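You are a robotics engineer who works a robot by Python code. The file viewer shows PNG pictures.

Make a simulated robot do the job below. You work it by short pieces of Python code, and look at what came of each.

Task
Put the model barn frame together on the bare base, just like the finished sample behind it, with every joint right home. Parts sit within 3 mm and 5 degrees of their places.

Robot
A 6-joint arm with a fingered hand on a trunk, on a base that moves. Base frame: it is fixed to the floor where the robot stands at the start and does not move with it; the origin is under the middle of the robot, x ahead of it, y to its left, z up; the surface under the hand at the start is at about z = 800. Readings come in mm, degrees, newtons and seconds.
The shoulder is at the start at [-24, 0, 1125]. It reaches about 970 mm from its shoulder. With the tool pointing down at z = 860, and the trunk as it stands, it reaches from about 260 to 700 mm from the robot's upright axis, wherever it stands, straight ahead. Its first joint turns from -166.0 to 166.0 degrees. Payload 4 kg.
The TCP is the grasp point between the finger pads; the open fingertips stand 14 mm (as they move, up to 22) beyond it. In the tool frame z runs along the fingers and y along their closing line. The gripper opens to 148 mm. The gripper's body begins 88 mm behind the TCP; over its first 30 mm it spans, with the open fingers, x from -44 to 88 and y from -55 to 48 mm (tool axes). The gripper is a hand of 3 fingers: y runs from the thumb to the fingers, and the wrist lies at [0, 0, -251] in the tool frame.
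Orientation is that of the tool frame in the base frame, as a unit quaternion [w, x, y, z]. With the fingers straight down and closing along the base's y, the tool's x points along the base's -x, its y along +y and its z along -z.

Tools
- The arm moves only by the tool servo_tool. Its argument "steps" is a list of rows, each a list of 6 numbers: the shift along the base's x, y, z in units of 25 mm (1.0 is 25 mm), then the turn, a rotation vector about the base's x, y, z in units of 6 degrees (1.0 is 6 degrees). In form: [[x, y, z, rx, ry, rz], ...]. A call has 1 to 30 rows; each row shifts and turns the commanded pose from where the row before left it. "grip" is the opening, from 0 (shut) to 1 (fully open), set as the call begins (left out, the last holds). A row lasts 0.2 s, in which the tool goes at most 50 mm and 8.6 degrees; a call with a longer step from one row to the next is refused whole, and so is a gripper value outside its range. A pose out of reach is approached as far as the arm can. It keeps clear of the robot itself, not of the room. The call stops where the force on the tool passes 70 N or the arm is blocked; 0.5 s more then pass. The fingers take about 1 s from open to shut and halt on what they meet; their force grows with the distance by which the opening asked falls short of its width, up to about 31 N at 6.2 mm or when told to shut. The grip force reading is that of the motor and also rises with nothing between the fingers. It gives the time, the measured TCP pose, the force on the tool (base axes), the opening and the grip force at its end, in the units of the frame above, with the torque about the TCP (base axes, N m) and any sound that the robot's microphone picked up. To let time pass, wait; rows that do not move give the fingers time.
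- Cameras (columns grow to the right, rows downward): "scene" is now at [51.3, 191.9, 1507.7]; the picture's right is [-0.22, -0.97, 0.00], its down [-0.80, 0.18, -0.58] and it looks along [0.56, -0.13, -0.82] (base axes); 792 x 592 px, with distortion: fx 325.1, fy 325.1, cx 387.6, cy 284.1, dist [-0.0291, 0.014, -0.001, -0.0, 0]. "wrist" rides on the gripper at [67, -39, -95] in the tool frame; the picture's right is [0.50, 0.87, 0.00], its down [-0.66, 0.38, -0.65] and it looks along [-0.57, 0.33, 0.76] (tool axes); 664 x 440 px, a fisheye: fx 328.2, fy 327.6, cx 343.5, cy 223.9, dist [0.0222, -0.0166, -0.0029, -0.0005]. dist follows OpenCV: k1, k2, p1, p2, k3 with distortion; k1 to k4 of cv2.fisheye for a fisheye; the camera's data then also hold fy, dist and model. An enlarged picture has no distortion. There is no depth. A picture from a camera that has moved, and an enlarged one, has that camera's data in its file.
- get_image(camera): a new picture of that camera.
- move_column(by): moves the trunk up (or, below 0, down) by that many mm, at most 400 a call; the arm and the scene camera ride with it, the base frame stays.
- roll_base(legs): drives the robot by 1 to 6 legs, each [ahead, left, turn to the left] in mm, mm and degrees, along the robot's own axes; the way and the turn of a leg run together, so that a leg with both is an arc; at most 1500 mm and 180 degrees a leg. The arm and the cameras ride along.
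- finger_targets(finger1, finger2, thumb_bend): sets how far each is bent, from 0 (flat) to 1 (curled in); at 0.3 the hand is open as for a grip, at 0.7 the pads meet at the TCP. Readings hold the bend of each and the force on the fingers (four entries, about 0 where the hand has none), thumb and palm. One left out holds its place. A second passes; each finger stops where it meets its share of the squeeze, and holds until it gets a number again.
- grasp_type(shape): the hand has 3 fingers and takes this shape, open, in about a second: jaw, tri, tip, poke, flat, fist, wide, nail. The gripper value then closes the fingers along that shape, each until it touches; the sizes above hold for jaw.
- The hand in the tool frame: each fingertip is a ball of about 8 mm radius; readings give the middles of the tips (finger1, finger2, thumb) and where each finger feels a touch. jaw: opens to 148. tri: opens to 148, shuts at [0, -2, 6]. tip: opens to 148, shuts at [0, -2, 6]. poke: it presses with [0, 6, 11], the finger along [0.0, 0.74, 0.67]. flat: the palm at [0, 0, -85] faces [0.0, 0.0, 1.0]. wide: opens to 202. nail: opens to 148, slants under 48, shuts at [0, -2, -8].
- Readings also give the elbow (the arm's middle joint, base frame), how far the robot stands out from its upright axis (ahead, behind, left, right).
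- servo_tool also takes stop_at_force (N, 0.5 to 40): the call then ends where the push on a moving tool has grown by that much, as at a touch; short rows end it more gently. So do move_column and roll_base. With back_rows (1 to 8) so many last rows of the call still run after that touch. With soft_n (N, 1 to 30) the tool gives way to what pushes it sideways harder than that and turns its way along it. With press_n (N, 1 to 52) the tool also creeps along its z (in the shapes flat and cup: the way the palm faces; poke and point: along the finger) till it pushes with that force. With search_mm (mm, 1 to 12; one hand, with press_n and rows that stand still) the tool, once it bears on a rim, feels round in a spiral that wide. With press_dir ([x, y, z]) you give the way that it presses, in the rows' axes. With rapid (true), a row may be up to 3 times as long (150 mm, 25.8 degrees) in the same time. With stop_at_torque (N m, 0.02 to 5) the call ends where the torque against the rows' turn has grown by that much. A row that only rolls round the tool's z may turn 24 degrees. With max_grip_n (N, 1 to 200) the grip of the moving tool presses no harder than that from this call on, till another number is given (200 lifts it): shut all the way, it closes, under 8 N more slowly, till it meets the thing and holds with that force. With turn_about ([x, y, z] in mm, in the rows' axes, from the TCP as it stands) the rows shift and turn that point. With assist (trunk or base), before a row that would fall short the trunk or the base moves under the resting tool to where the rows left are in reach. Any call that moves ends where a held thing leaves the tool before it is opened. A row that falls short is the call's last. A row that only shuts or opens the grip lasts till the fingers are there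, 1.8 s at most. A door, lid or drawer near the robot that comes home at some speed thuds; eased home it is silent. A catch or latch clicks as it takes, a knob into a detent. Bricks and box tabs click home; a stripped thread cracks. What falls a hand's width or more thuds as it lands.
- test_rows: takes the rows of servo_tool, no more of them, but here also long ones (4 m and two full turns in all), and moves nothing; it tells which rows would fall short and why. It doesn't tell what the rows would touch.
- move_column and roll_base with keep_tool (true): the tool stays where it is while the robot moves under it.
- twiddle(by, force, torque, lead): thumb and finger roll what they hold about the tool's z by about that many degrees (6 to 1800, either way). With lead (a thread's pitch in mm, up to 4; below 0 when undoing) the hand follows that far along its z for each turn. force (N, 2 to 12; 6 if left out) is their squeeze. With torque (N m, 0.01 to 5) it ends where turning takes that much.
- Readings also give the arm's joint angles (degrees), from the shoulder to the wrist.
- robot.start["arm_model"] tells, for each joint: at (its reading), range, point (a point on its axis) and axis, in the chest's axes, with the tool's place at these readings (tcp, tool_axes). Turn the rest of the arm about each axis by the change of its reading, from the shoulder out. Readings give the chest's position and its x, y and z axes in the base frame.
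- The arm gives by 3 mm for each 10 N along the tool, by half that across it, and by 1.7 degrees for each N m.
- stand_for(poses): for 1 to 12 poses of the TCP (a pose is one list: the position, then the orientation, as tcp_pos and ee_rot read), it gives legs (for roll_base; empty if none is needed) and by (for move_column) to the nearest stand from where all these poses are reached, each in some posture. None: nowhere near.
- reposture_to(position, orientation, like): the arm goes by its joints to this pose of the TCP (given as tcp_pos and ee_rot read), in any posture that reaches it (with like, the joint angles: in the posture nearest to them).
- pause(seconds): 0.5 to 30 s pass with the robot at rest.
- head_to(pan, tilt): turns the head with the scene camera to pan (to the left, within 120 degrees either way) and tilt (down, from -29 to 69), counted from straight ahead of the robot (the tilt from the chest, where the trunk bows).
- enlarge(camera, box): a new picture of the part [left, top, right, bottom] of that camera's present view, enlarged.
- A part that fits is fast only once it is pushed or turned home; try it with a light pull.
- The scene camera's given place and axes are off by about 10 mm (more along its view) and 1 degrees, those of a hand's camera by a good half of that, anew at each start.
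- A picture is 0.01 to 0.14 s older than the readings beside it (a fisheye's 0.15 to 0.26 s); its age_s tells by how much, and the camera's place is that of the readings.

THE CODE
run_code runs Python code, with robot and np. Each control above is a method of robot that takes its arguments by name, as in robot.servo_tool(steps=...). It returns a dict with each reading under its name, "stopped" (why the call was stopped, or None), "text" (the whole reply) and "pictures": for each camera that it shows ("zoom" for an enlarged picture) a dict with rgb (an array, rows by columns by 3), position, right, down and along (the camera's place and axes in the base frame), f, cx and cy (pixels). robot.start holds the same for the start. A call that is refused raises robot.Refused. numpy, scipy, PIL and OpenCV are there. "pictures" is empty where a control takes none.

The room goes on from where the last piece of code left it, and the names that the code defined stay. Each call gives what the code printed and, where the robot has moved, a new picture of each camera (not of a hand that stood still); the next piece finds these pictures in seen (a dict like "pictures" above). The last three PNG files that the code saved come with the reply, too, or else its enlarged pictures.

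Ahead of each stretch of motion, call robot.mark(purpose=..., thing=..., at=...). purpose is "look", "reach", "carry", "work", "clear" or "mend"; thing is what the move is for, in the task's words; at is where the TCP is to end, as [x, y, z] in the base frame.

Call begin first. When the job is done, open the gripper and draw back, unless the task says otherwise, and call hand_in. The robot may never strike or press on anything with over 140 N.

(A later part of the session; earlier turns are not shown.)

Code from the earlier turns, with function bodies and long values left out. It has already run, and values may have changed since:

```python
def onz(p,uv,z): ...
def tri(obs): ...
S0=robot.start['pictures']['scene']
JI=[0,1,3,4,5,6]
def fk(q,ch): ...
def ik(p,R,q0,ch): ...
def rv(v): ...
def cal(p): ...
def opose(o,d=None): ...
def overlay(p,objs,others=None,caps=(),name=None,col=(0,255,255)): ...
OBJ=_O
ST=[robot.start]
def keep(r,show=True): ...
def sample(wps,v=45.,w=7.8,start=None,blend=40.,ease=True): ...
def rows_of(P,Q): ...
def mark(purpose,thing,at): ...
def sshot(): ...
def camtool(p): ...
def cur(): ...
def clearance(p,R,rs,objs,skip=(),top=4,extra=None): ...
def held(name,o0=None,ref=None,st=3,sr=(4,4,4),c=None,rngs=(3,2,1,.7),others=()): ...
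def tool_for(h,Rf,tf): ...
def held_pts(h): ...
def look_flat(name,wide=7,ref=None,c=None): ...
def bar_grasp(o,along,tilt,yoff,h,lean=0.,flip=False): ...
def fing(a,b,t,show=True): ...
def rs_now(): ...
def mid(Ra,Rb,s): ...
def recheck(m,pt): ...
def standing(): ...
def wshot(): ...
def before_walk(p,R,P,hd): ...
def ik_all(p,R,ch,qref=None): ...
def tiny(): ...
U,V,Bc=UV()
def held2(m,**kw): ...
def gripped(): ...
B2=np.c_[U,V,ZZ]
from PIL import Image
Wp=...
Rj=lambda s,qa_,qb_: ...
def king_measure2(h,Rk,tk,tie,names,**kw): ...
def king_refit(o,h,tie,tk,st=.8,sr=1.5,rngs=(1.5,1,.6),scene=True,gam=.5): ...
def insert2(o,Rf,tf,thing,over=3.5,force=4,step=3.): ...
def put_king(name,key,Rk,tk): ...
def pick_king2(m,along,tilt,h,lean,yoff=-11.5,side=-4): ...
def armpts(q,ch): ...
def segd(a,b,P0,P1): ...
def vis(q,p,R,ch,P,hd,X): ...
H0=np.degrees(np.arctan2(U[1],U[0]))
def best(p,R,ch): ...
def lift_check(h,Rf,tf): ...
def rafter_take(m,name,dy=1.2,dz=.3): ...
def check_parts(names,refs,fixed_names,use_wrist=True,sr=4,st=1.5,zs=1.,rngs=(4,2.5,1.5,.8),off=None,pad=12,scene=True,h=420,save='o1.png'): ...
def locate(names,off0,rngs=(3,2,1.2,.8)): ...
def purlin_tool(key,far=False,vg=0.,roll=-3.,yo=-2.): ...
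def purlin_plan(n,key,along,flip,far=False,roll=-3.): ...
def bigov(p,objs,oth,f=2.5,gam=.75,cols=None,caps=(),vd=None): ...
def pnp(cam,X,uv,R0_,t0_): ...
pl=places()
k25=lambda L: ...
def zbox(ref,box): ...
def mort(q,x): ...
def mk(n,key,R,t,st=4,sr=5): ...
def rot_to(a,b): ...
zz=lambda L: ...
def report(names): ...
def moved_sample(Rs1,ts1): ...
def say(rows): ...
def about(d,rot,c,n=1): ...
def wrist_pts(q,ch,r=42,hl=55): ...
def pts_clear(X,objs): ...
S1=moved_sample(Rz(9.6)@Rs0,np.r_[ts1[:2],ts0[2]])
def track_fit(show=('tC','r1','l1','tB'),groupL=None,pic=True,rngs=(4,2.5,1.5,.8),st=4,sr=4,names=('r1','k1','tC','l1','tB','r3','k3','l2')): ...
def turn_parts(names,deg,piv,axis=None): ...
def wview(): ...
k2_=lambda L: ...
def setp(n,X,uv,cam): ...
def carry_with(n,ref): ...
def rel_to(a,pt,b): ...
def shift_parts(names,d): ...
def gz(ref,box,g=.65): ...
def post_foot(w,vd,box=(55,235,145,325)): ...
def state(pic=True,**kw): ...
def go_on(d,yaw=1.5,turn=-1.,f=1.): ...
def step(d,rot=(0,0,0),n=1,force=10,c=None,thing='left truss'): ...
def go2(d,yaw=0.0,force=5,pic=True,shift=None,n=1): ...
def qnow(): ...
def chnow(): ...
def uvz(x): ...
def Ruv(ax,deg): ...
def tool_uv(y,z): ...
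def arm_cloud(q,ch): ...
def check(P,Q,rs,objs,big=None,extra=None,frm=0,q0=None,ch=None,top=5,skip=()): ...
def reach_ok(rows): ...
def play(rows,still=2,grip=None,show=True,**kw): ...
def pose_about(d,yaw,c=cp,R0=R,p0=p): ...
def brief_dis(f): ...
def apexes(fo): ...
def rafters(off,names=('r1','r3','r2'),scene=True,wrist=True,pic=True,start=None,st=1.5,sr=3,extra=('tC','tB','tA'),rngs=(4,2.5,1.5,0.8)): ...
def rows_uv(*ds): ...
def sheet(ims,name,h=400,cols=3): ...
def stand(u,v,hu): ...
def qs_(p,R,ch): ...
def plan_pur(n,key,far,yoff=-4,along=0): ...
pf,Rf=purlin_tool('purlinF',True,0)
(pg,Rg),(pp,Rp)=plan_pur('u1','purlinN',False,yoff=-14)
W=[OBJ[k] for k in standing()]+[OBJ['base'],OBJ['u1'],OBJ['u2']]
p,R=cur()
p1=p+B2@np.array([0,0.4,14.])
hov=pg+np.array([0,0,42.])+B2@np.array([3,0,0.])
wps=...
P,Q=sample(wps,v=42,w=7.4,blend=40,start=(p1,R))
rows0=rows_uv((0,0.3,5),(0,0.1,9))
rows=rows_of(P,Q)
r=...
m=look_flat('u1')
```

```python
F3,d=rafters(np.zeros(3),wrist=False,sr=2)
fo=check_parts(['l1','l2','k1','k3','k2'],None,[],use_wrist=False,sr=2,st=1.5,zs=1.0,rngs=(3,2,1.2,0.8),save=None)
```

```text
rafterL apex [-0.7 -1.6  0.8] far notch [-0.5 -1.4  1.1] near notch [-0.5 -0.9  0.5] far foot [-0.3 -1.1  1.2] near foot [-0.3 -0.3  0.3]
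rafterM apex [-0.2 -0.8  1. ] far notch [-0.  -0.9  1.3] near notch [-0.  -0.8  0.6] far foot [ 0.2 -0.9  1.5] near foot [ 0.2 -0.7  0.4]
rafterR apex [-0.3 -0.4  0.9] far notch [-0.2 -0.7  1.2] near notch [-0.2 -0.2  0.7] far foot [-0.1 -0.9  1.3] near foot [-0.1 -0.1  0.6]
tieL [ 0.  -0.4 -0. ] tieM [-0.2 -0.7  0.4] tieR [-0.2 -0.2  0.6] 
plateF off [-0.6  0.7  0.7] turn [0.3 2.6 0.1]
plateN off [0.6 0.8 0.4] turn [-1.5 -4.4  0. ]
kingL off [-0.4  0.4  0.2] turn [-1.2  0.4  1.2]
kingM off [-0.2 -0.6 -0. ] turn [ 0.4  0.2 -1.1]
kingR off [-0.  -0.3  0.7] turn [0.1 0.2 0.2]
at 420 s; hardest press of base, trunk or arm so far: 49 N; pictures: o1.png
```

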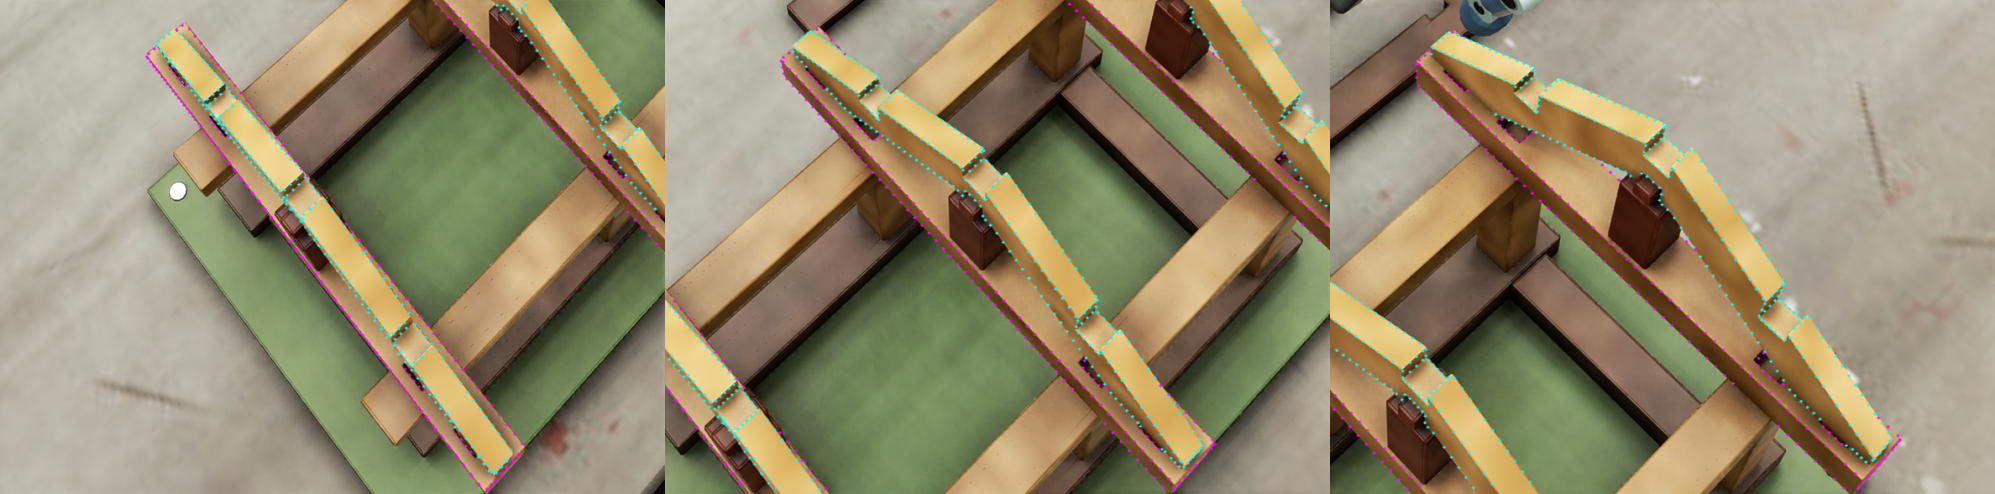

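```python
for k,o in F3.items():
    OBJ[k]['R']=o['R'].copy(); OBJ[k]['t']=o['t'].copy()
def purlin_grasp(m,yoff,h=8.5,along=0):
    for flip in (False,True):
        pg,Rg=bar_grasp(m,along,0,yoff,h,flip=flip)
        if Rg[:,1]@m['R'][:,1]<0: return pg,Rg
pg,Rg=purlin_grasp(m,-12,8.5)
print(uvz(pg),clearance(pg,Rg,37,W,top=5))
p,R=cur()
wps=[(pg+np.array([0,0,16.]),Rg),(pg,Rg)]
P,Q=sample(wps,v=12,w=4,blend=8); rows=rows_of(P,Q)
c=check(P,Q,37,W,top=4)
if reach_ok(rows):
    mark('reach','purlin',pg)
    r=play(rows,still=2)
    mm=recheck(m,(0,0,0)); print(r.get('touch'))
    sheet([mm['im']],'o1.png',500,1)
```

```text
[ 573.8 -305.8  814.9] [('table', (-0.3, 'f1tip')), ('u2', (5.3, 'f1d')), ('u1', (7.2, 'thtip')), ('tA', (8.6, 'cam')), ('r2', (18.4, 'cam'))]
n 7 ikerr 0.00 q end [-11.  39. 107.  -3.  27. -15.] min [-11.  34. 107.  -3.  27. -15.] max [-11.  39. 108.  -3.  31. -14.] maxstep 1.2
 hand [('table', (-0.3, 'f1tip', 6)), ('u2', (5.3, 'f1d', 6)), ('tA', (7.2, 'cam', 4)), ('u1', (7.2, 'thtip', 6))]
 test_rows: every row is in reach
fingertips at the last pose, as now be
  at [ 575.2 -305.6  816.1] F [0.5 0.1 1.6] ff [2.6, 0.0, 0.0, 0.0, 0.0, 0.0] q [-11.  39. 107.  -3.  26. -14.]
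fit: [('w346', 'u1', 163, 0.17), ('w346', 'u1', 138, 0.11)]
grasp point in tool [ -0.2 -13.    9.5] tip height 8.3 axis [ 1.   -0.   -0.01]
[[33.0, 15.3, 15.2], None, None]
at 422 s; hardest press of base, trunk or arm so far: 49 N; pictures: scene, wrist, o1.png
```

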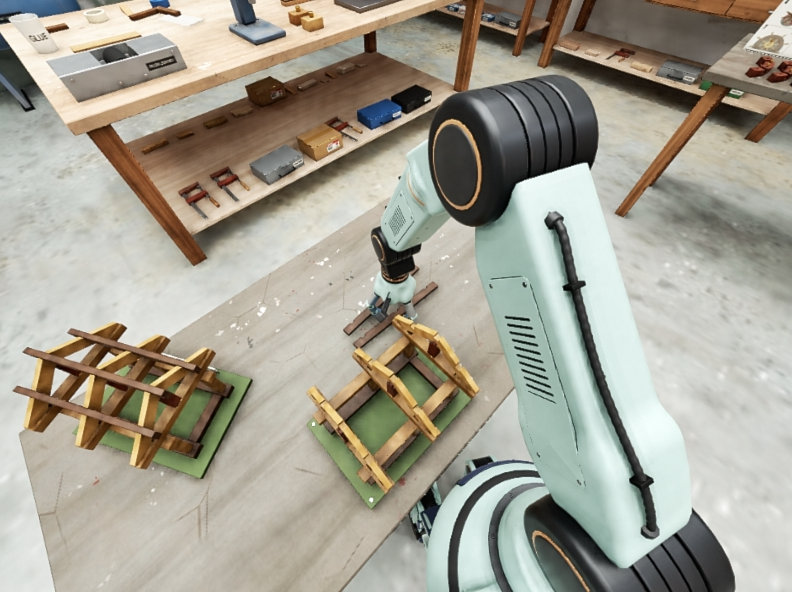

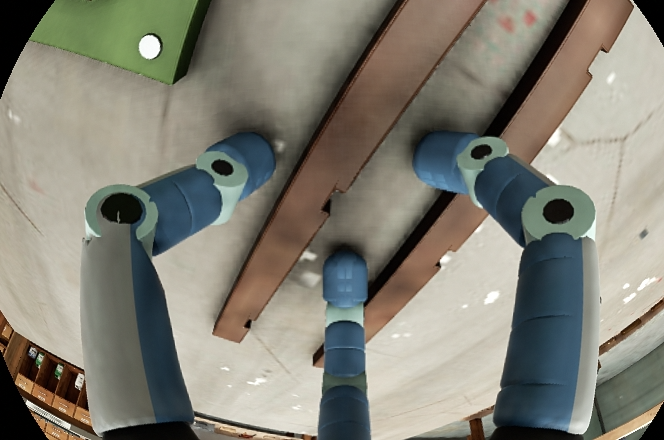

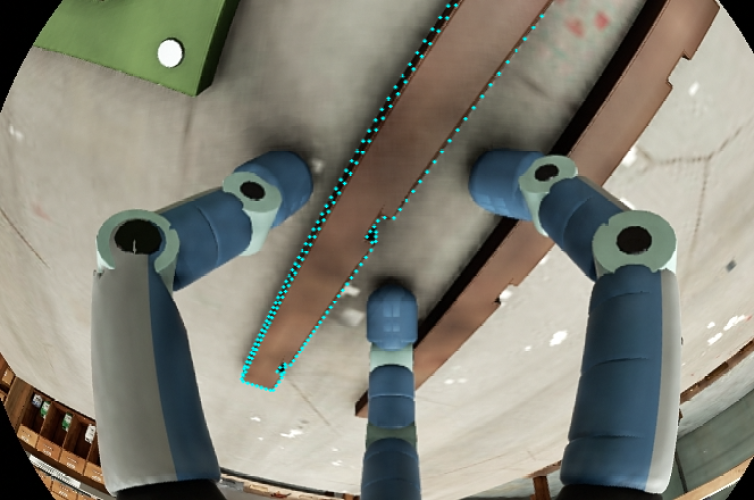

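```python
print(ST[0]['bend'])
mark('reach','purlin',cur()[0])
r=fing(0.545,0.545,0.8)
ok=gripped(); print(ok)
mm2=dict(mm)
h=held2(mm2,st=3,sr=3)
print('axis',h['Rt'].round(3), h['tt'].round(1))
sheet([h['im']],'o1.png',600,1)
```

```text
[0.55, 0.54, 0.54]
F [-3.5, -1.2, 7.4] {'bend': [0.54, 0.54, 0.64], 'finger forces': [0.1, 0.1, 0.0, 0.0, 8.2, 0.0], 'fingertips': [[33.6, 19.7, 5.9], [-33.0, 18.1, 6.6], [0.0, -23.7, 8.3]], 'touch': [None, None, [0.6, -27.5, 17.2]]}
GRIP NOT GOOD [0.1, 0.1, 0.0, 0.0, 8.2, 0.0] [None, None, [0.6, -27.5, 17.2]]
False
fit: [('w347', 'u1', 48, 0.32), ('w347', 'u1', 36, 0.23)]
in hand [ 5.  -7.5 -1.8] turned 4.7
axis [[ 1.   -0.03 -0.08]
 [-0.03 -1.    0.02]
 [-0.08 -0.01 -1.  ]] [ 5.  -7.5 -1.8]
at 423 s; hardest press of base, trunk or arm so far: 49 N; pictures: scene, wrist, o1.png
```

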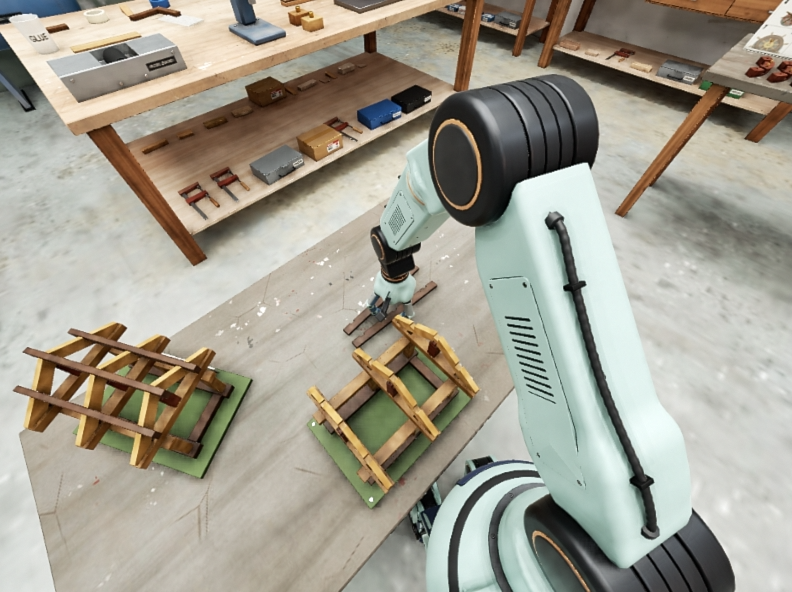

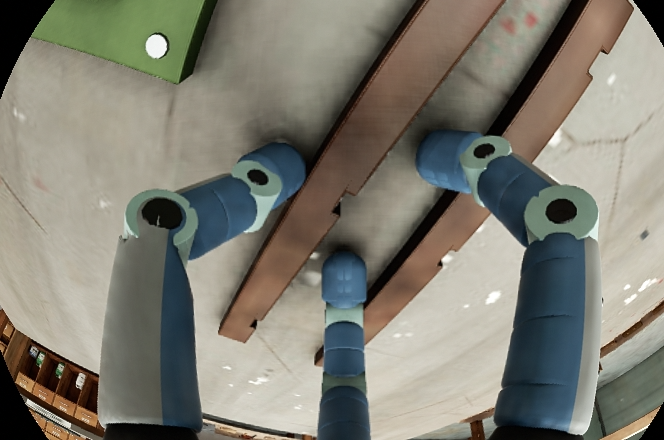

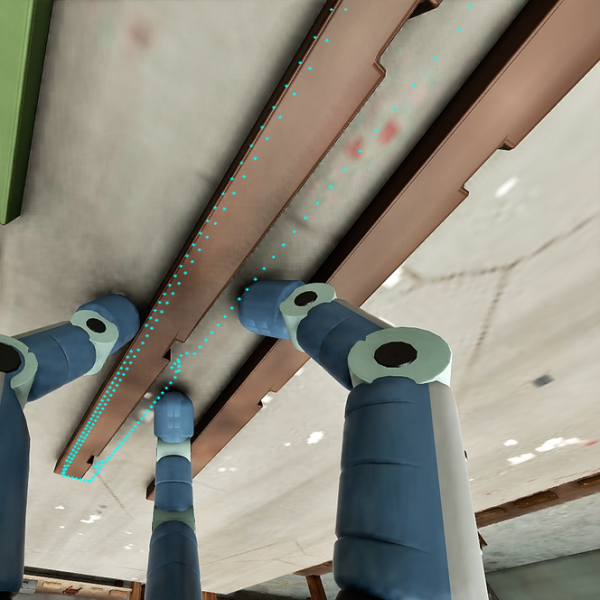

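```python
mark('mend','purlin',cur()[0]+np.array([0,0,1.4]))
r=fing(0.545,0.545,0.60)
r=play(rows_uv((0,0,1.4)),still=2); print(r.get('touch'),r['fingertips'])
m2=dict(mm); m2['t']=mm['t']+U*5
mm=recheck(m2,(0,0,0))
sheet([mm['im']],'o1.png',500,1)
```

```text
F [-3.9, -0.7, 11.8] {'bend': [0.54, 0.54, 0.62], 'finger forces': [0.0, 0.1, 0.0, 0.1, 10.7, 0.1], 'fingertips': [[33.6, 19.7, 5.9], [-33.2, 18.2, 6.0], [-0.7, -29.6, 8.6]], 'touch': [None, None, [2.1, -34.1, 17.9]]}
  at [ 574.4 -305.9  815.9] F [ 0.1 -0.2 -0.3] ff [0.0, 0.1, 0.0, 0.0, 0.0, 0.0] q [-11.  38. 107.  -4.  26. -14.]
None [[33.6, 19.7, 5.9], [-33.2, 18.2, 6.0], [0.5, -28.3, 5.9]]
fit: [('w348', 'u1', 155, 0.12), ('w348', 'u1', 131, 0.1)]
grasp point in tool [-0.6 -8.2 10.7] tip height 9.5 axis [ 1.    0.   -0.01]
at 425 s; hardest press of base, trunk or arm so far: 49 N; pictures: scene, wrist, o1.png
```

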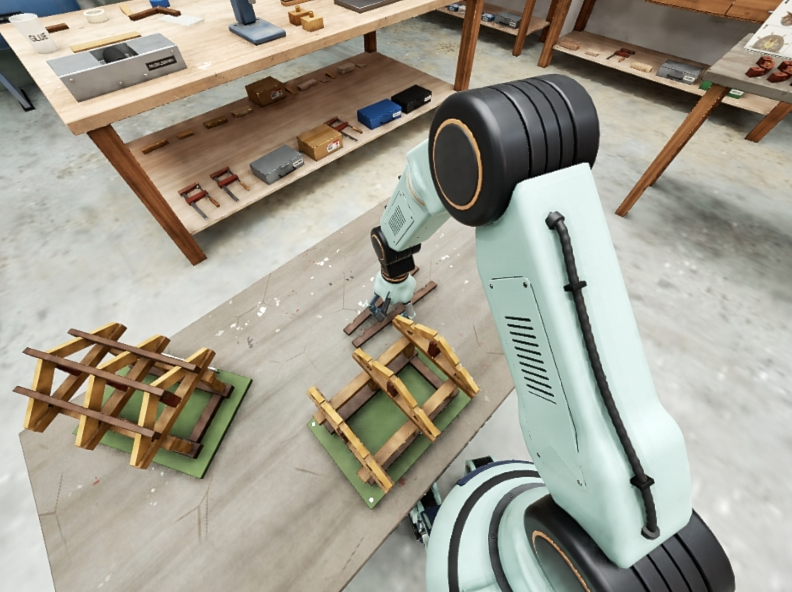

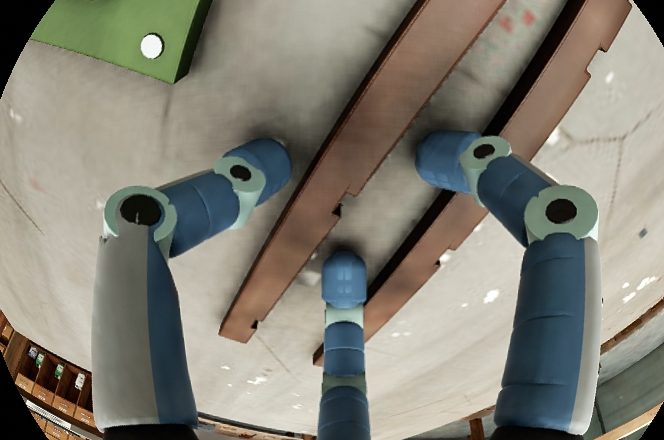

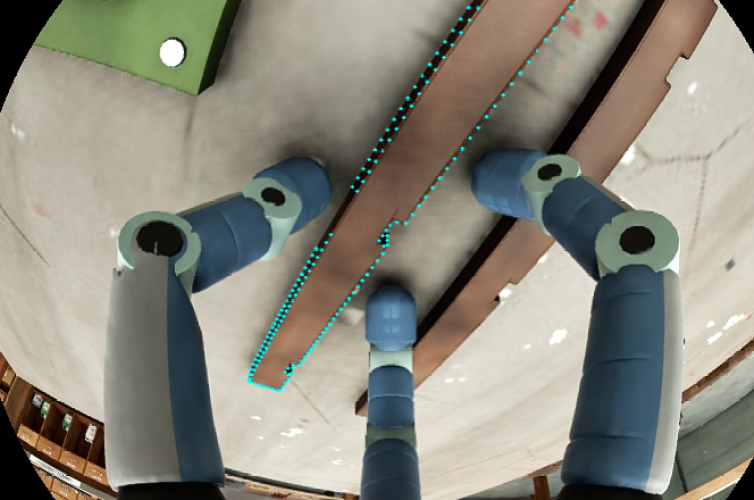

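```python
r=fing(0.545,0.545,0.645)
r=play(rows_uv((0,0,-0.9)),still=2); print(r.get('touch'),r['fingertips'])
m2=dict(mm); m2['t']=mm['t']+U*7
mm=recheck(m2,(0,0,0))
sheet([mm['im']],'o1.png',500,1)
```

```text
F [0.3, 0.4, 0.0] {'bend': [0.54, 0.54, 0.64], 'finger forces': [0.1, 0.0, 0.0, 0.0, 0.3, 0.0], 'fingertips': [[33.6, 19.7, 5.9], [-33.2, 18.2, 6.0], [-0.5, -20.5, 5.8]], 'touch': None}
  at [ 574.4 -305.8  815.9] F [-0.1  0.3  0.3] ff [0.1, 0.0, 0.0, 0.0, 0.2, 0.0] q [-11.  38. 107.  -4.  26. -14.]
None [[33.6, 19.7, 5.9], [-33.2, 18.2, 6.0], [-0.5, -20.5, 5.8]]
fit: [('w349', 'u1', 151, 0.1), ('w349', 'u1', 123, 0.12)]
grasp point in tool [-0.6 -2.8 10.9] tip height 9.7 axis [ 1.   -0.01 -0.01]
at 427 s; hardest press of base, trunk or arm so far: 49 N; pictures: scene, wrist, o1.png
```

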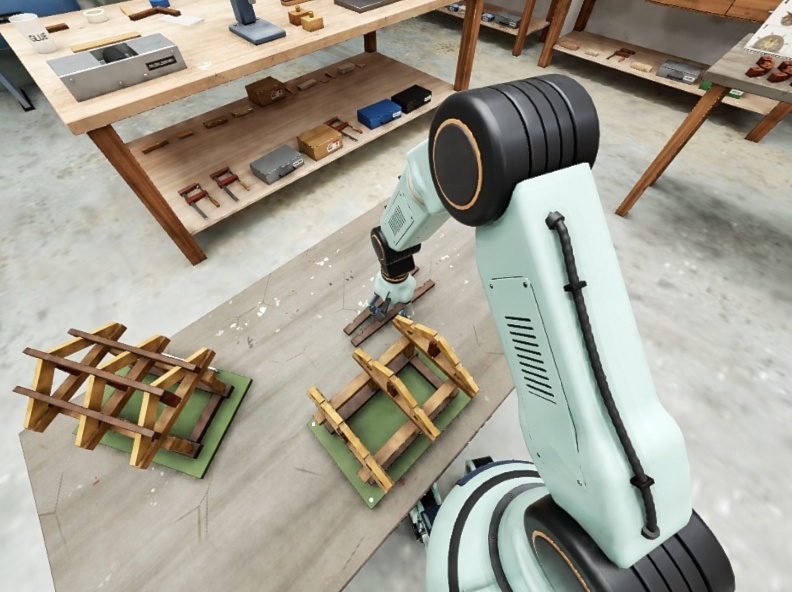

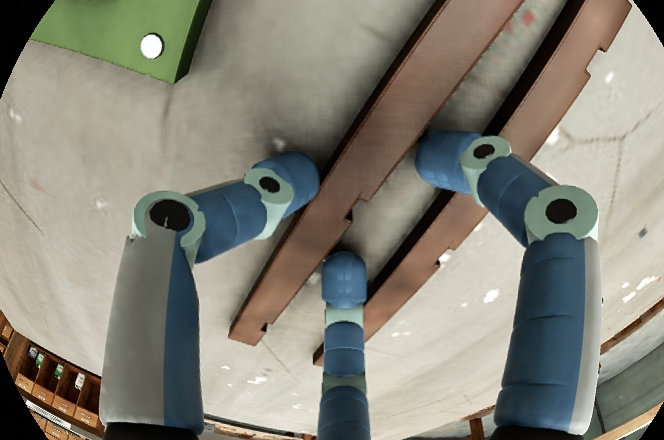

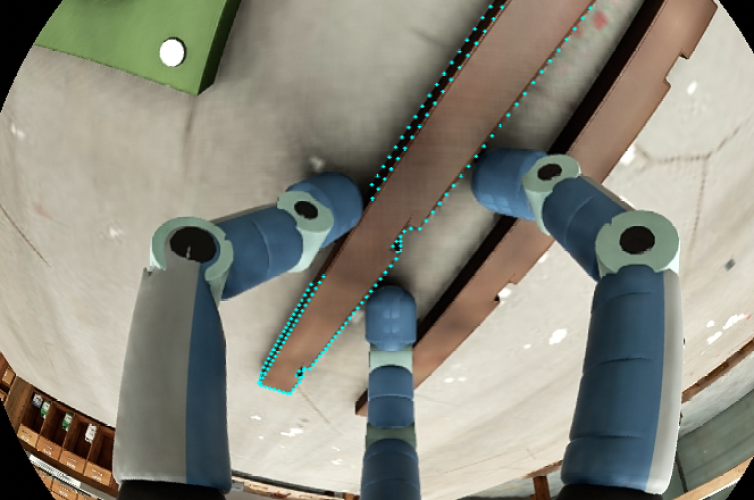

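```python
r=play(rows_uv((0,0,-0.8)),still=2); print(r.get('touch'),r['fingertips'])
mm=recheck(mm,(0,0,0))
tiny()
```

```text
at [ 574.9 -306.   815.3] F [-0.2  0.1  1. ] ff [0.7, 0.0, 0.0, 0.0, 0.1, 0.0] q [-11.  39. 107.  -4.  26. -14.]
[[35.0, 15.6, 14.9], None, None] [[33.6, 19.7, 5.9], [-33.2, 18.2, 6.0], [0.0, -18.9, 6.3]]
fit: [('w350', 'u1', 151, 0.1), ('w350', 'u1', 122, 0.1)]
grasp point in tool [-0.3 -2.6  9.8] tip height 8.6 axis [ 1.   -0.01 -0.01]
at 428 s; hardest press of base, trunk or arm so far: 49 N; pictures: scene, wrist, o1.png
```

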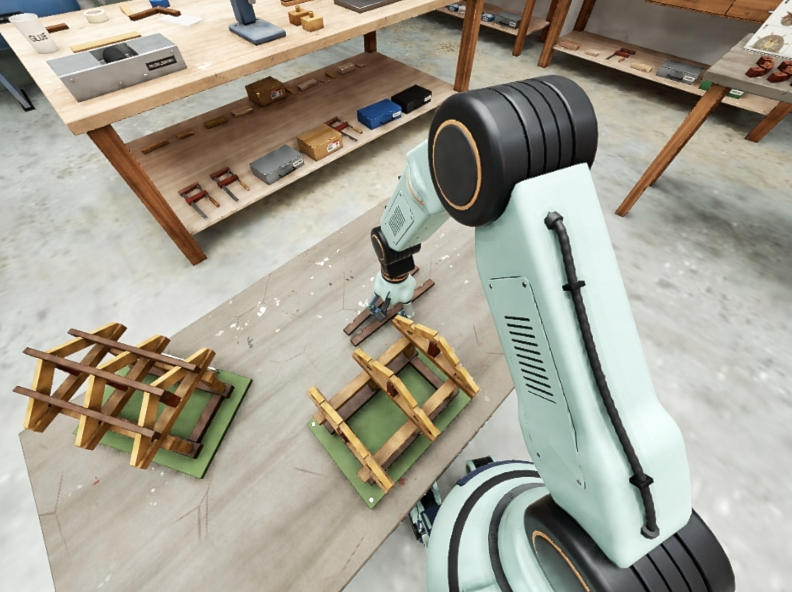

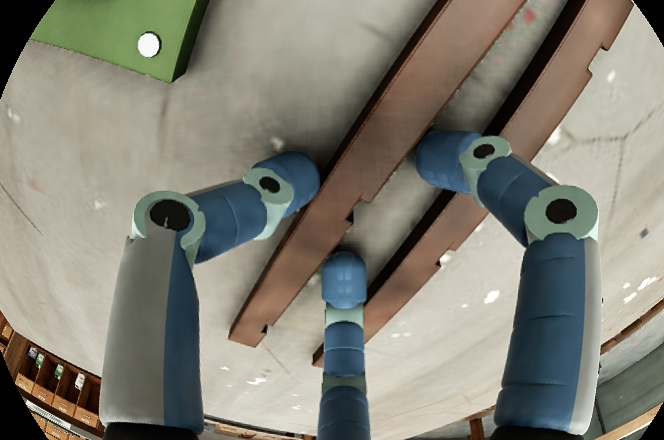

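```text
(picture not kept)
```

```python
mark('reach','purlin',cur()[0])
r=fing(0.55,0.55,0.8)
print(gripped())
mm['g']=np.array([-0.3,-2.6,9.8])
h=held2(mm,st=2,sr=2)
print('axis',h['Rt'].round(3), h['tt'].round(1))
sheet([h['im']],'o1.png',600,1)
```

```text
F [-0.6, 0.6, 2.2] {'bend': [0.54, 0.54, 0.67], 'finger forces': [6.8, 5.9, 0.0, 0.1, 12.3, 0.0], 'fingertips': [[31.0, 19.7, 6.2], [-31.3, 21.4, 6.9], [0.0, -9.5, 3.9]], 'touch': [[32.0, 15.0, 7.7], [-30.7, 14.2, 6.5], [-0.1, -5.6, 4.4]]}
True
fit: [('w351', 'u1', 153, 0.08), ('w351', 'u1', 115, 0.06)]
in hand [-0.5  3.8  9.2] turned 7.8
axis [[ 1.   -0.01 -0.  ]
 [-0.01 -0.99  0.15]
 [-0.   -0.15 -0.99]] [-0.5  3.8  9.2]
at 429 s; hardest press of base, trunk or arm so far: 49 N; pictures: scene, wrist, o1.png
```

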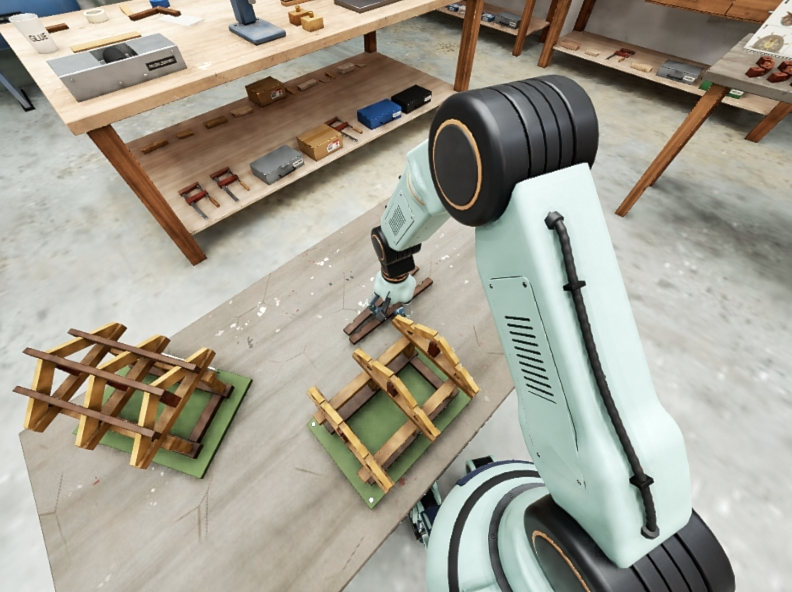

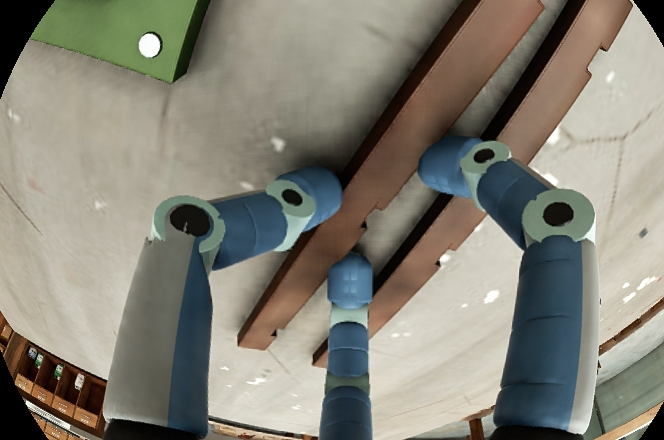

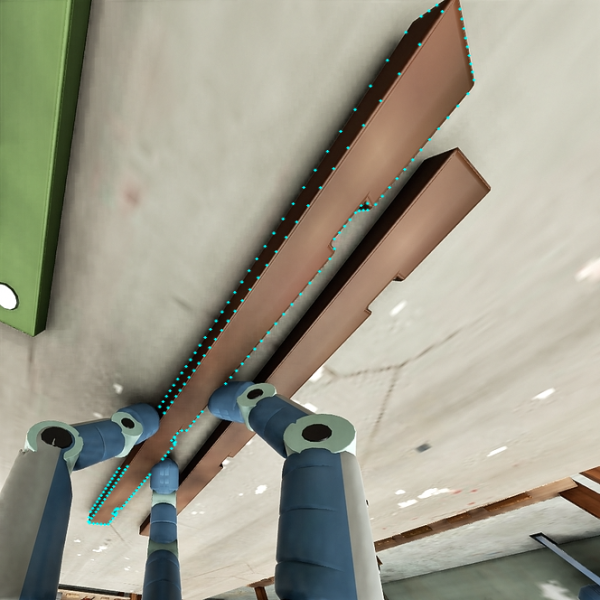

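```python
p0=robot.start['pictures']['scene']
Image.fromarray(p0['rgb']).resize((1584,1184),Image.LANCZOS).save('o1.png')
print(uvz(p0['position']))
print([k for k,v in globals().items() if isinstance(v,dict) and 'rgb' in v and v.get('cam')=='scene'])
for k,v in list(globals().items()):
    if isinstance(v,dict) and 'rgb' in v and v.get('cam')=='scene' and v['rgb'].shape[1]==792 and v.get('f',0)<330: print(k,uvz(v['position']),uvz(v['along']))
```

```text
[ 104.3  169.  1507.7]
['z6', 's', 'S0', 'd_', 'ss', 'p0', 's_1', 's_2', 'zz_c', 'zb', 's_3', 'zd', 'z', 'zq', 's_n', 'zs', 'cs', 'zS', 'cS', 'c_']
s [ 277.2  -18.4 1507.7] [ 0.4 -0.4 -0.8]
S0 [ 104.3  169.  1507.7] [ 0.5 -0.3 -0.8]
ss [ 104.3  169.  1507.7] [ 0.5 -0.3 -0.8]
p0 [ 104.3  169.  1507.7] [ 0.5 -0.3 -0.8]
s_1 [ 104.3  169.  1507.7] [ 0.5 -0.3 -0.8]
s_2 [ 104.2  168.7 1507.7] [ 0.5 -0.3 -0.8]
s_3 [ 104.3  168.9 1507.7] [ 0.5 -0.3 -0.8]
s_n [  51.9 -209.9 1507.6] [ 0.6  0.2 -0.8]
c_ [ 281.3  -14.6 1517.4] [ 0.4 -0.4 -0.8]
at 429 s; hardest press of base, trunk or arm so far: 49 N; pictures: o1.png
```

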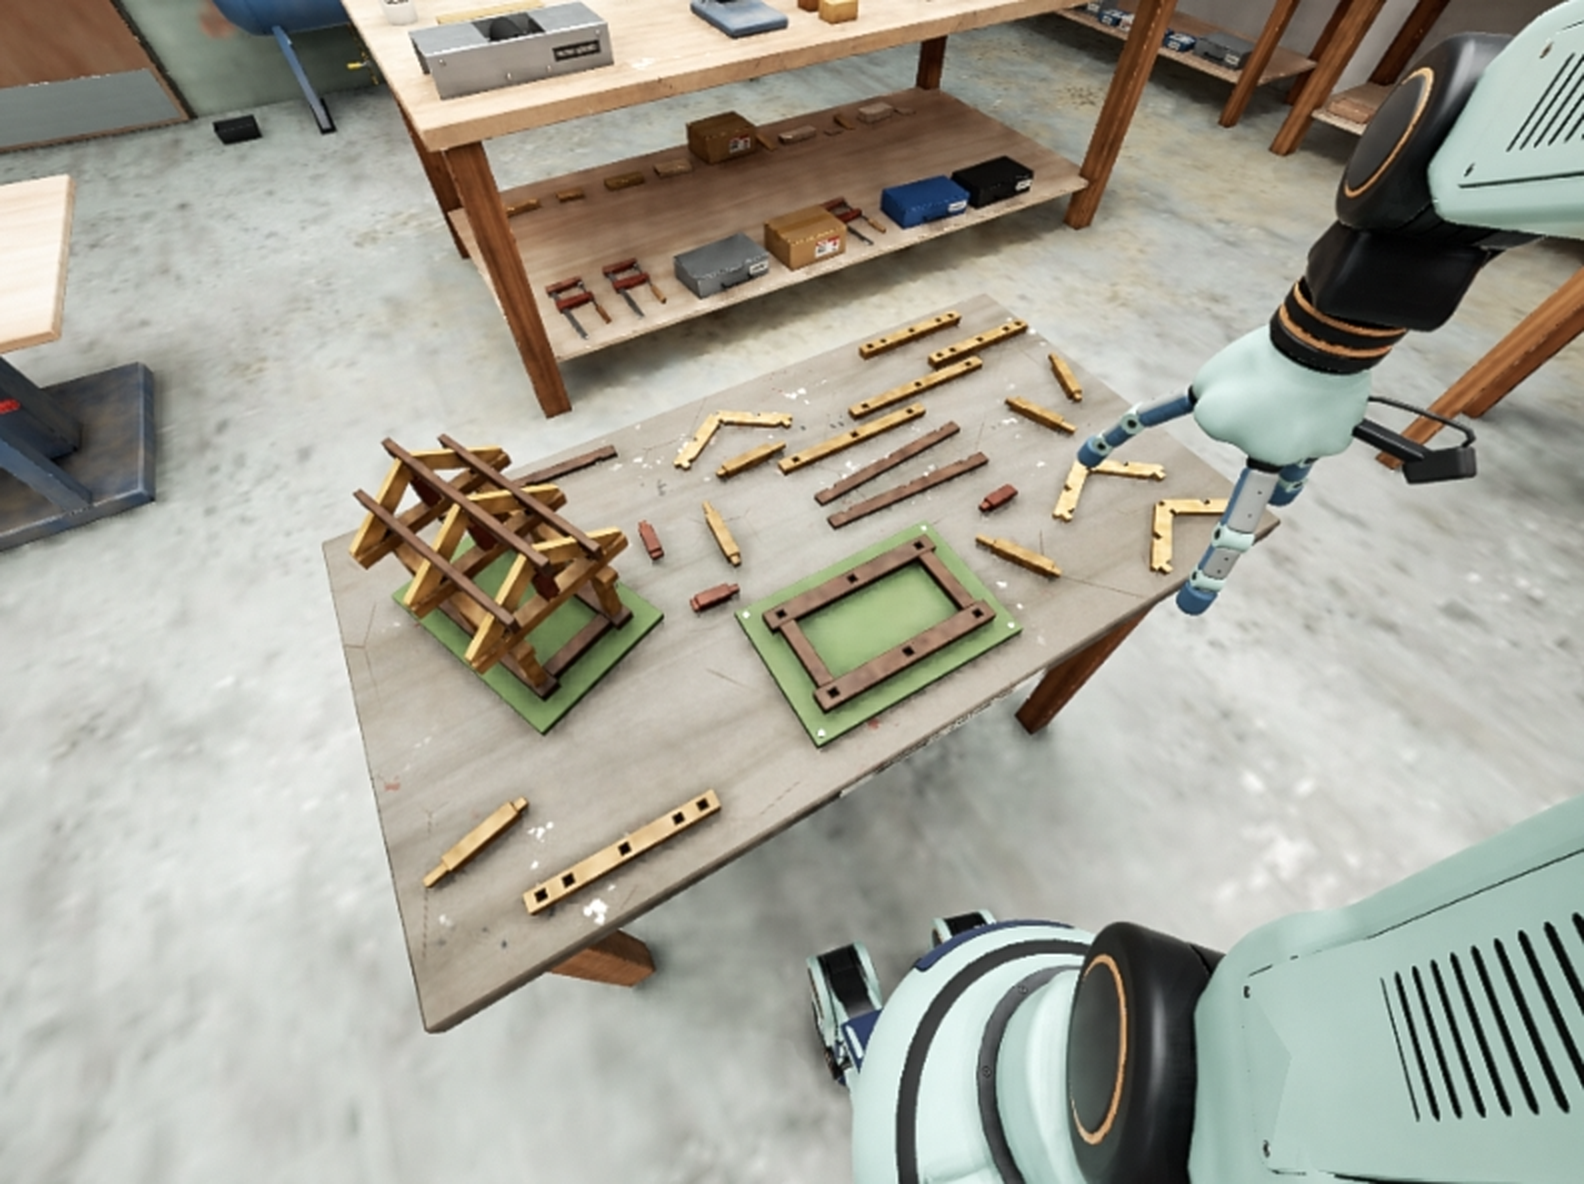

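```python
c0=cal(S0)
for nm_,uv_,z_ in [('left leg foot a',(653,972),0),('left leg foot b',(632,987),0),('left leg foot c',(647,945),0),('right leg foot a',(1030,733),0),('right leg foot b',(1016,714),0),('right leg c',(1047,724),0),
  ('blue base 1',(153,372),0),('blue base 2',(155,503),0),('blue base 3',(0,550),0),('side top 1',(73,178),900),('side top 2',(58,335),900),('side top 1',(73,178),800),('side top 2',(58,335),800),('side top 1',(73,178),1000),('side top 2',(58,335),1000),
  ('bench foot',(558,415),0),('bench top',(425,135),900),('bench top',(425,135),850),('bench top',(425,135),950),('robot a',(810,960),100),('robot b',(865,945),100),('robot c',(940,920),100),('robot d',(985,912),100)]:
    print(nm_,z_,uvz(onz(c0,(uv_[0]/2-0.25,uv_[1]/2-0.25),z_))[0].round(0))
c1=cal(sshot())
print('bench top corner tri',uvz(tri([(c0,(212.3,67.3)),(c1,(75,134))])[0]) if True else None)
```

```text
left leg foot a 0 [296. 362.   0.]
left leg foot b 0 [293. 409.   0.]
left leg foot c 0 [346. 353.   0.]
right leg foot a 0 [ 299. -632.    0.]
right leg foot b 0 [ 353. -635.    0.]
right leg c 0 [ 295. -684.    0.]
blue base 1 0 [2947. 1219.    0.]
blue base 2 0 [2215. 1222.   -0.]
blue base 3 0 [2234. 1622.    0.]
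side top 1 900 [2046.  730.  900.]
side top 2 900 [1442.  728.  900.]
side top 1 800 [2360.  820.  800.]
side top 2 800 [1658.  818.  800.]
side top 1 1000 [1732.  640. 1000.]
side top 2 1000 [1225.  638. 1000.]
bench foot 0 [1957.  -10.    0.]
bench top 900 [1890.   59.  900.]
bench top 850 [2034.   50.  850.]
bench top 950 [1746.   68.  950.]
robot a 100 [155.  84. 100.]
robot b 100 [124. -20. 100.]
robot c 100 [  87. -170.  100.]
robot d 100 [  54. -254.  100.]
bench top corner tri [1806.5   59.2  917.2]
at 429 s; hardest press of base, trunk or arm so far: 49 N; pictures: none, as the robot has not moved
```

```python
def purlin_target(key,far=False):
    q=pl[key]; Rq=q['R'] if far else q['R']@rv([0,180,0]); return Rq,q['t'].copy()
Rq,tq=purlin_target('purlinN')
pp,Rp=tool_for(h,Rq,tq); print(uvz(pp),(B2.T@Rp).round(2).tolist())
WF=[OBJ[k] for k in standing()]+[OBJ['base']]
print(clearance(pp,Rp,rs_now(),WF,top=6))
for S_ in [(40,160,-35),(20,160,-35),(0,170,-35),(60,150,-35),(40,180,-45)]:
    print(S_,qs_(pp,Rp,stand(*S_)),qs_(pp+B2@np.array([-15,0,75.]),Rp,stand(*S_)))
```

```text
[ 339.5 -137.6  978.5] [[0.0, -0.15, 0.99], [-1.0, 0.01, 0.0], [-0.01, -0.99, -0.15]]
[('r3', (0.2, 'thtip')), ('tB', (21.8, 'f1tip')), ('l2', (25.7, 'f1d')), ('pE', (29.7, 'f2tip')), ('k3', (39.6, 'thtip')), ('tA', (41.0, 'f1m'))]
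(40, 160, -35) [([41, 39, 136, -76, -86, -179], -7), ([41, 39, 136, 104, 86, 1], 11)] [([45, 26, 139, -81, -85, -169], 2), ([45, 26, 139, 99, 85, 11], 7)]
(20, 160, -35) [([38, 39, 135, -73, -86, -178], -6), ([38, 39, 135, 107, 86, 2], 12)] [([42, 26, 138, -78, -84, -168], 3), ([42, 26, 138, 102, 84, 12], 8)]
(0, 170, -35) [([35, 39, 132, -71, -85, -176], -4), ([35, 39, 132, 109, 85, 4], 14)] [([39, 26, 136, -75, -83, -167], 5), ([39, 26, 136, 105, 83, 13], 11)]
(60, 150, -35) [([44, 40, 138, -79, -87, 178], -6), ([44, 40, 138, 101, 87, -2], 8)] [([48, 26, 141, -84, -86, -171], 1), ([48, 26, 141, 96, 86, 9], 5)]
(40, 180, -45) [([33, 39, 132, -78, -85, -176], -4), ([33, 39, 132, 102, 85, 4], 14)] [([36, 26, 135, -83, -84, -167], 5), ([36, 26, 135, 97, 84, 13], 11)]
at 429 s; hardest press of base, trunk or arm so far: 49 N; pictures: none, as the robot has not moved
```

```python
def inhand2(h,rngs=(2,1.2,0.7),st=2,sr=2,pic=False):
    w=wshot(); p,R=camtool(w)
    o=dict(h); o['R']=R@h['Rt']; o['t']=p+R@h['tt']
    g=held(h['name'],o,w,st,(sr,)*3,rngs=rngs)
    T=np.array(ST[0]['fingertips'],float)
    roll=np.degrees(np.arctan2(-g['Rt'][2,1],-g['Rt'][1,1]))
    print('t',ST[0]['time_s'],'in hand',g['tt'].round(2),'roll %.1f'%roll,'axis',g['Rt'][:,0].round(3),'ff',ST[0]['finger forces'],'touch',ST[0].get('touch'))
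    if pic: sheet([overlay(g['pic'],[g],caps=w['caps'])],'o1.png',500,1)
    g.pop('off',None); return g
rows=rows_uv((0,0,3),(0,0,7),(1,0,8),(2,0,7))
if reach_ok(rows):
    mark('carry','purlin',cur()[0]+np.array([0,0,25.]))
    r=play(rows,still=2,max_grip_n=9)
    h=inhand2(h,pic=True)
```

```text
test_rows: every row is in reach
fingertips at the last pose, as now be
  at [ 579.3 -306.1  840.1] F [-0.1 -0.2  0.3] ff [4.4, 3.2, 0.0, 0.0, 7.8, 0.0] q [-11.  36. 107.  -3.  30. -14.]
fit: [('w353', 'u1', 141, 0.1), ('w353', 'u1', 114, 0.12)]
t 430.4 in hand [-0.27  4.37 10.13] roll 10.0 axis [ 1.   -0.03 -0.01] ff [4.4, 3.2, 0.0, 0.0, 7.8, 0.0] touch [[30.5, 15.0, 7.9], [-32.1, 16.6, 8.8], [0.7, -4.2, 4.6]]
at 430 s; hardest press of base, trunk or arm so far: 49 N; pictures: scene, wrist, o1.png
```

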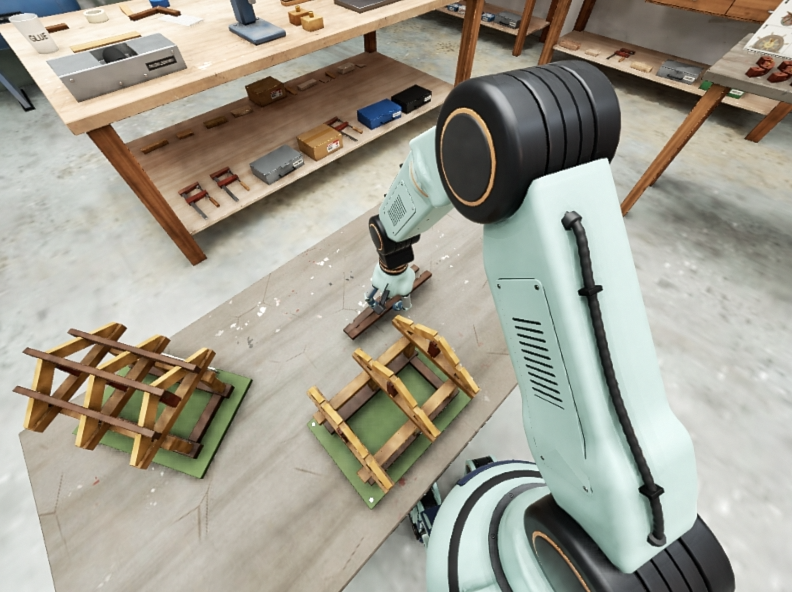

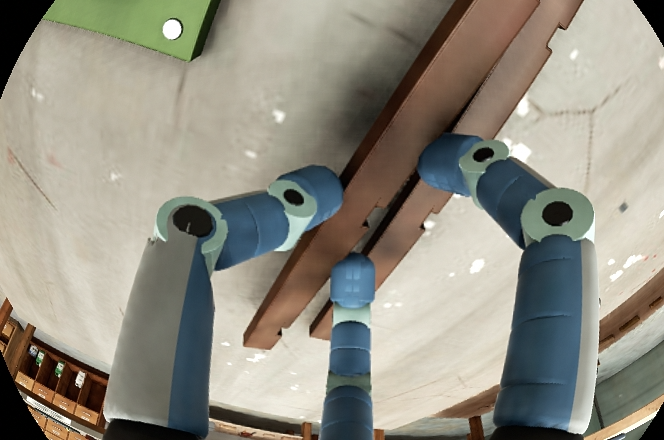

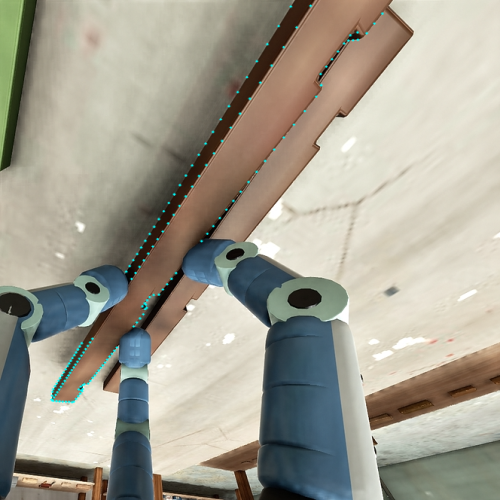

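```python
keep(robot.pause(seconds=1.5),False)
h=inhand2(h)
print(ST[0]['fingertips'])
w=wshot(); z=zbox(w,(300,120,480,300)); Image.fromarray((255*(z['rgb']/255.)**0.7).astype('uint8')).save('o1.png')
```

```text
fit: [('w354', 'u1', 141, 0.11), ('w354', 'u1', 114, 0.12)]
t 431.9 in hand [-0.25  4.38 10.14] roll 10.0 axis [ 1.   -0.03 -0.01] ff [4.4, 3.2, 0.0, 0.0, 7.8, 0.0] touch [[30.3, 15.5, 8.1], [-32.5, 16.9, 8.1], [0.4, -3.9, 4.8]]
[[32.3, 20.3, 7.5], [-31.2, 23.0, 7.1], [0.0, -9.5, 3.9]]
at 432 s; hardest press of base, trunk or arm so far: 49 N; pictures: scene, wrist, o1.png
```

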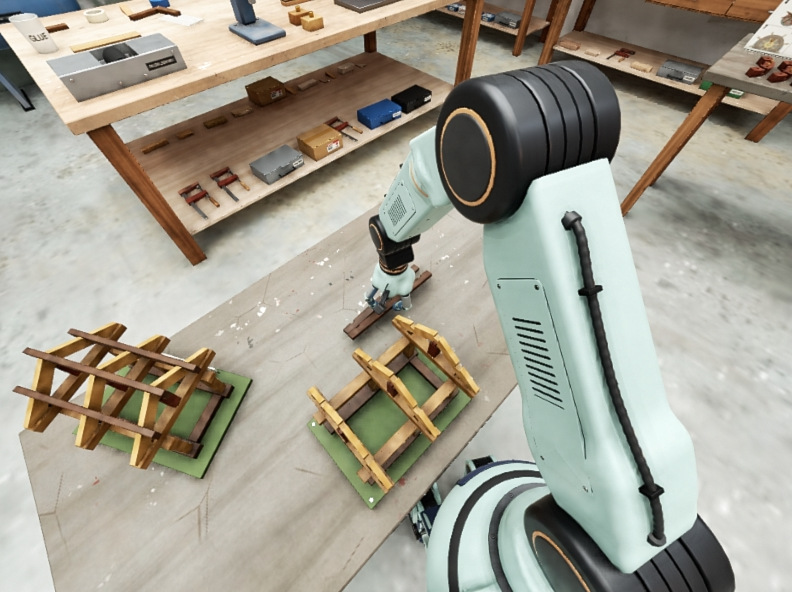

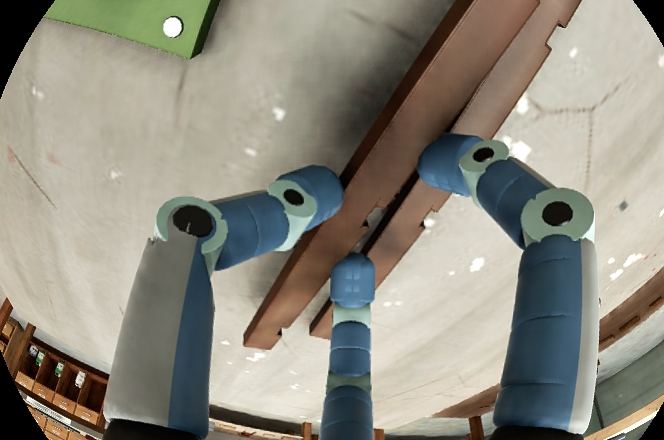

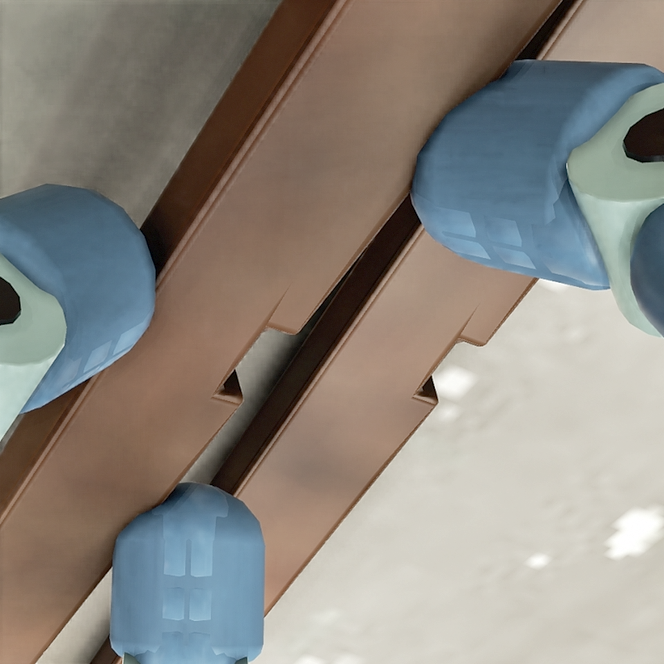

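```python
SB=(30,175,-38)
PB=Wp(SB[0],SB[1],0); hdB=SB[2]+H0
pp,Rp=tool_for(h,Rq,tq)
phB=pp+B2@np.array([-14,0,78.])
pa,Ra=before_walk(phB,Rp,PB,hdB); print('pre-walk',uvz(pa),qs_(pa,Ra,chnow()))
p,R=cur(); ch=chnow()
def joint_path(qs,n=None,deg=4.0):
    out=[np.array(qs[0],float)]
    for a,b in zip(qs[:-1],qs[1:]):
        k=max(1,int(np.ceil(np.abs(np.array(b)-np.array(a)).max()/deg)))
        for s_ in np.linspace(0,1,k+1)[1:]: out.append(np.array(a)+(np.array(b)-np.array(a))*s_)
    return out
def qof(p_,R_,q0,ch=None): 
    q,e=ik(p_,R_,np.array(q0,float),chnow() if ch is None else ch); assert e<1,e; return q
q_a=[q for q,m in ik_all(pa,Ra,ch) if q[5]>0][0]
p1=p+B2@np.array([10,-6,60.]); q1=qof(p1,R,qnow())
p2=p+B2@np.array([15,-35,150.]); q2=qof(p2,R,q1)
wps=[(p1,R),(p2,R)]+[fk(q,ch) for q in joint_path([q2,q_a],deg=12)[1:]]
for w_ in wps: print(uvz(w_[0]),(B2.T@w_[1])[:,2].round(2),(B2.T@w_[1])[:,0].round(2))
P,Q=sample(wps,v=42,w=7.4,blend=30)
XH=held_pts(h)
W2=WF+[OBJ['u2']]
c=check(P,Q,rs_now(),W2,big=W2[:-1],extra=XH,frm=1)
rows=rows_of(P,Q); ok=reach_ok(rows)
tiny()
```

```text
pre-walk [ 469.7 -431.6 1057.3] [([41, 25, 136, -81, -83, -164], 7), ([41, 25, 136, 99, 83, 16], 10)]
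[ 589.2 -312.2  900. ] [ 0.01 -0.   -1.  ] [ 0.03  1.   -0.  ]
[ 594.2 -341.2  990. ] [ 0.01 -0.   -1.  ] [ 0.03  1.   -0.  ]
[ 549.2 -330.3  971.4] [-0.05  0.18 -0.98] [0.32 0.93 0.16]
[ 516.3 -314.8  963.5] [-0.03  0.37 -0.93] [0.58 0.76 0.29]
[ 496.4 -300.2  965. ] [ 0.05  0.53 -0.84] [0.78 0.5  0.36]
[ 488.3 -291.9  974.1] [ 0.19  0.65 -0.74] [0.9  0.19 0.39]
[ 488.6 -294.3  988.5] [ 0.36  0.7  -0.62] [ 0.92 -0.15  0.37]
[ 492.5 -310.  1005.9] [ 0.56  0.67 -0.5 ] [ 0.83 -0.47  0.31]
[ 494.3 -339.6 1024.3] [ 0.74  0.56 -0.38] [ 0.65 -0.73  0.21]
[ 488.3 -381.4 1041.9] [ 0.89  0.38 -0.27] [ 0.41 -0.91  0.09]
[ 469.7 -431.6 1057.3] [ 0.97  0.14 -0.17] [ 0.14 -0.99 -0.03]
Traceback (most recent call last):
  File "code259", line 20, in <module>
    P,Q=sample(wps,v=42,w=7.4,blend=30)
        ~~~~~~^^^^^^^^^^^^^^^^^^^^^^^^^
ValueError: too many values to unpack (expected 2)
at 432 s; hardest press of base, trunk or arm so far: 49 N; pictures: none, as the robot has not moved
```

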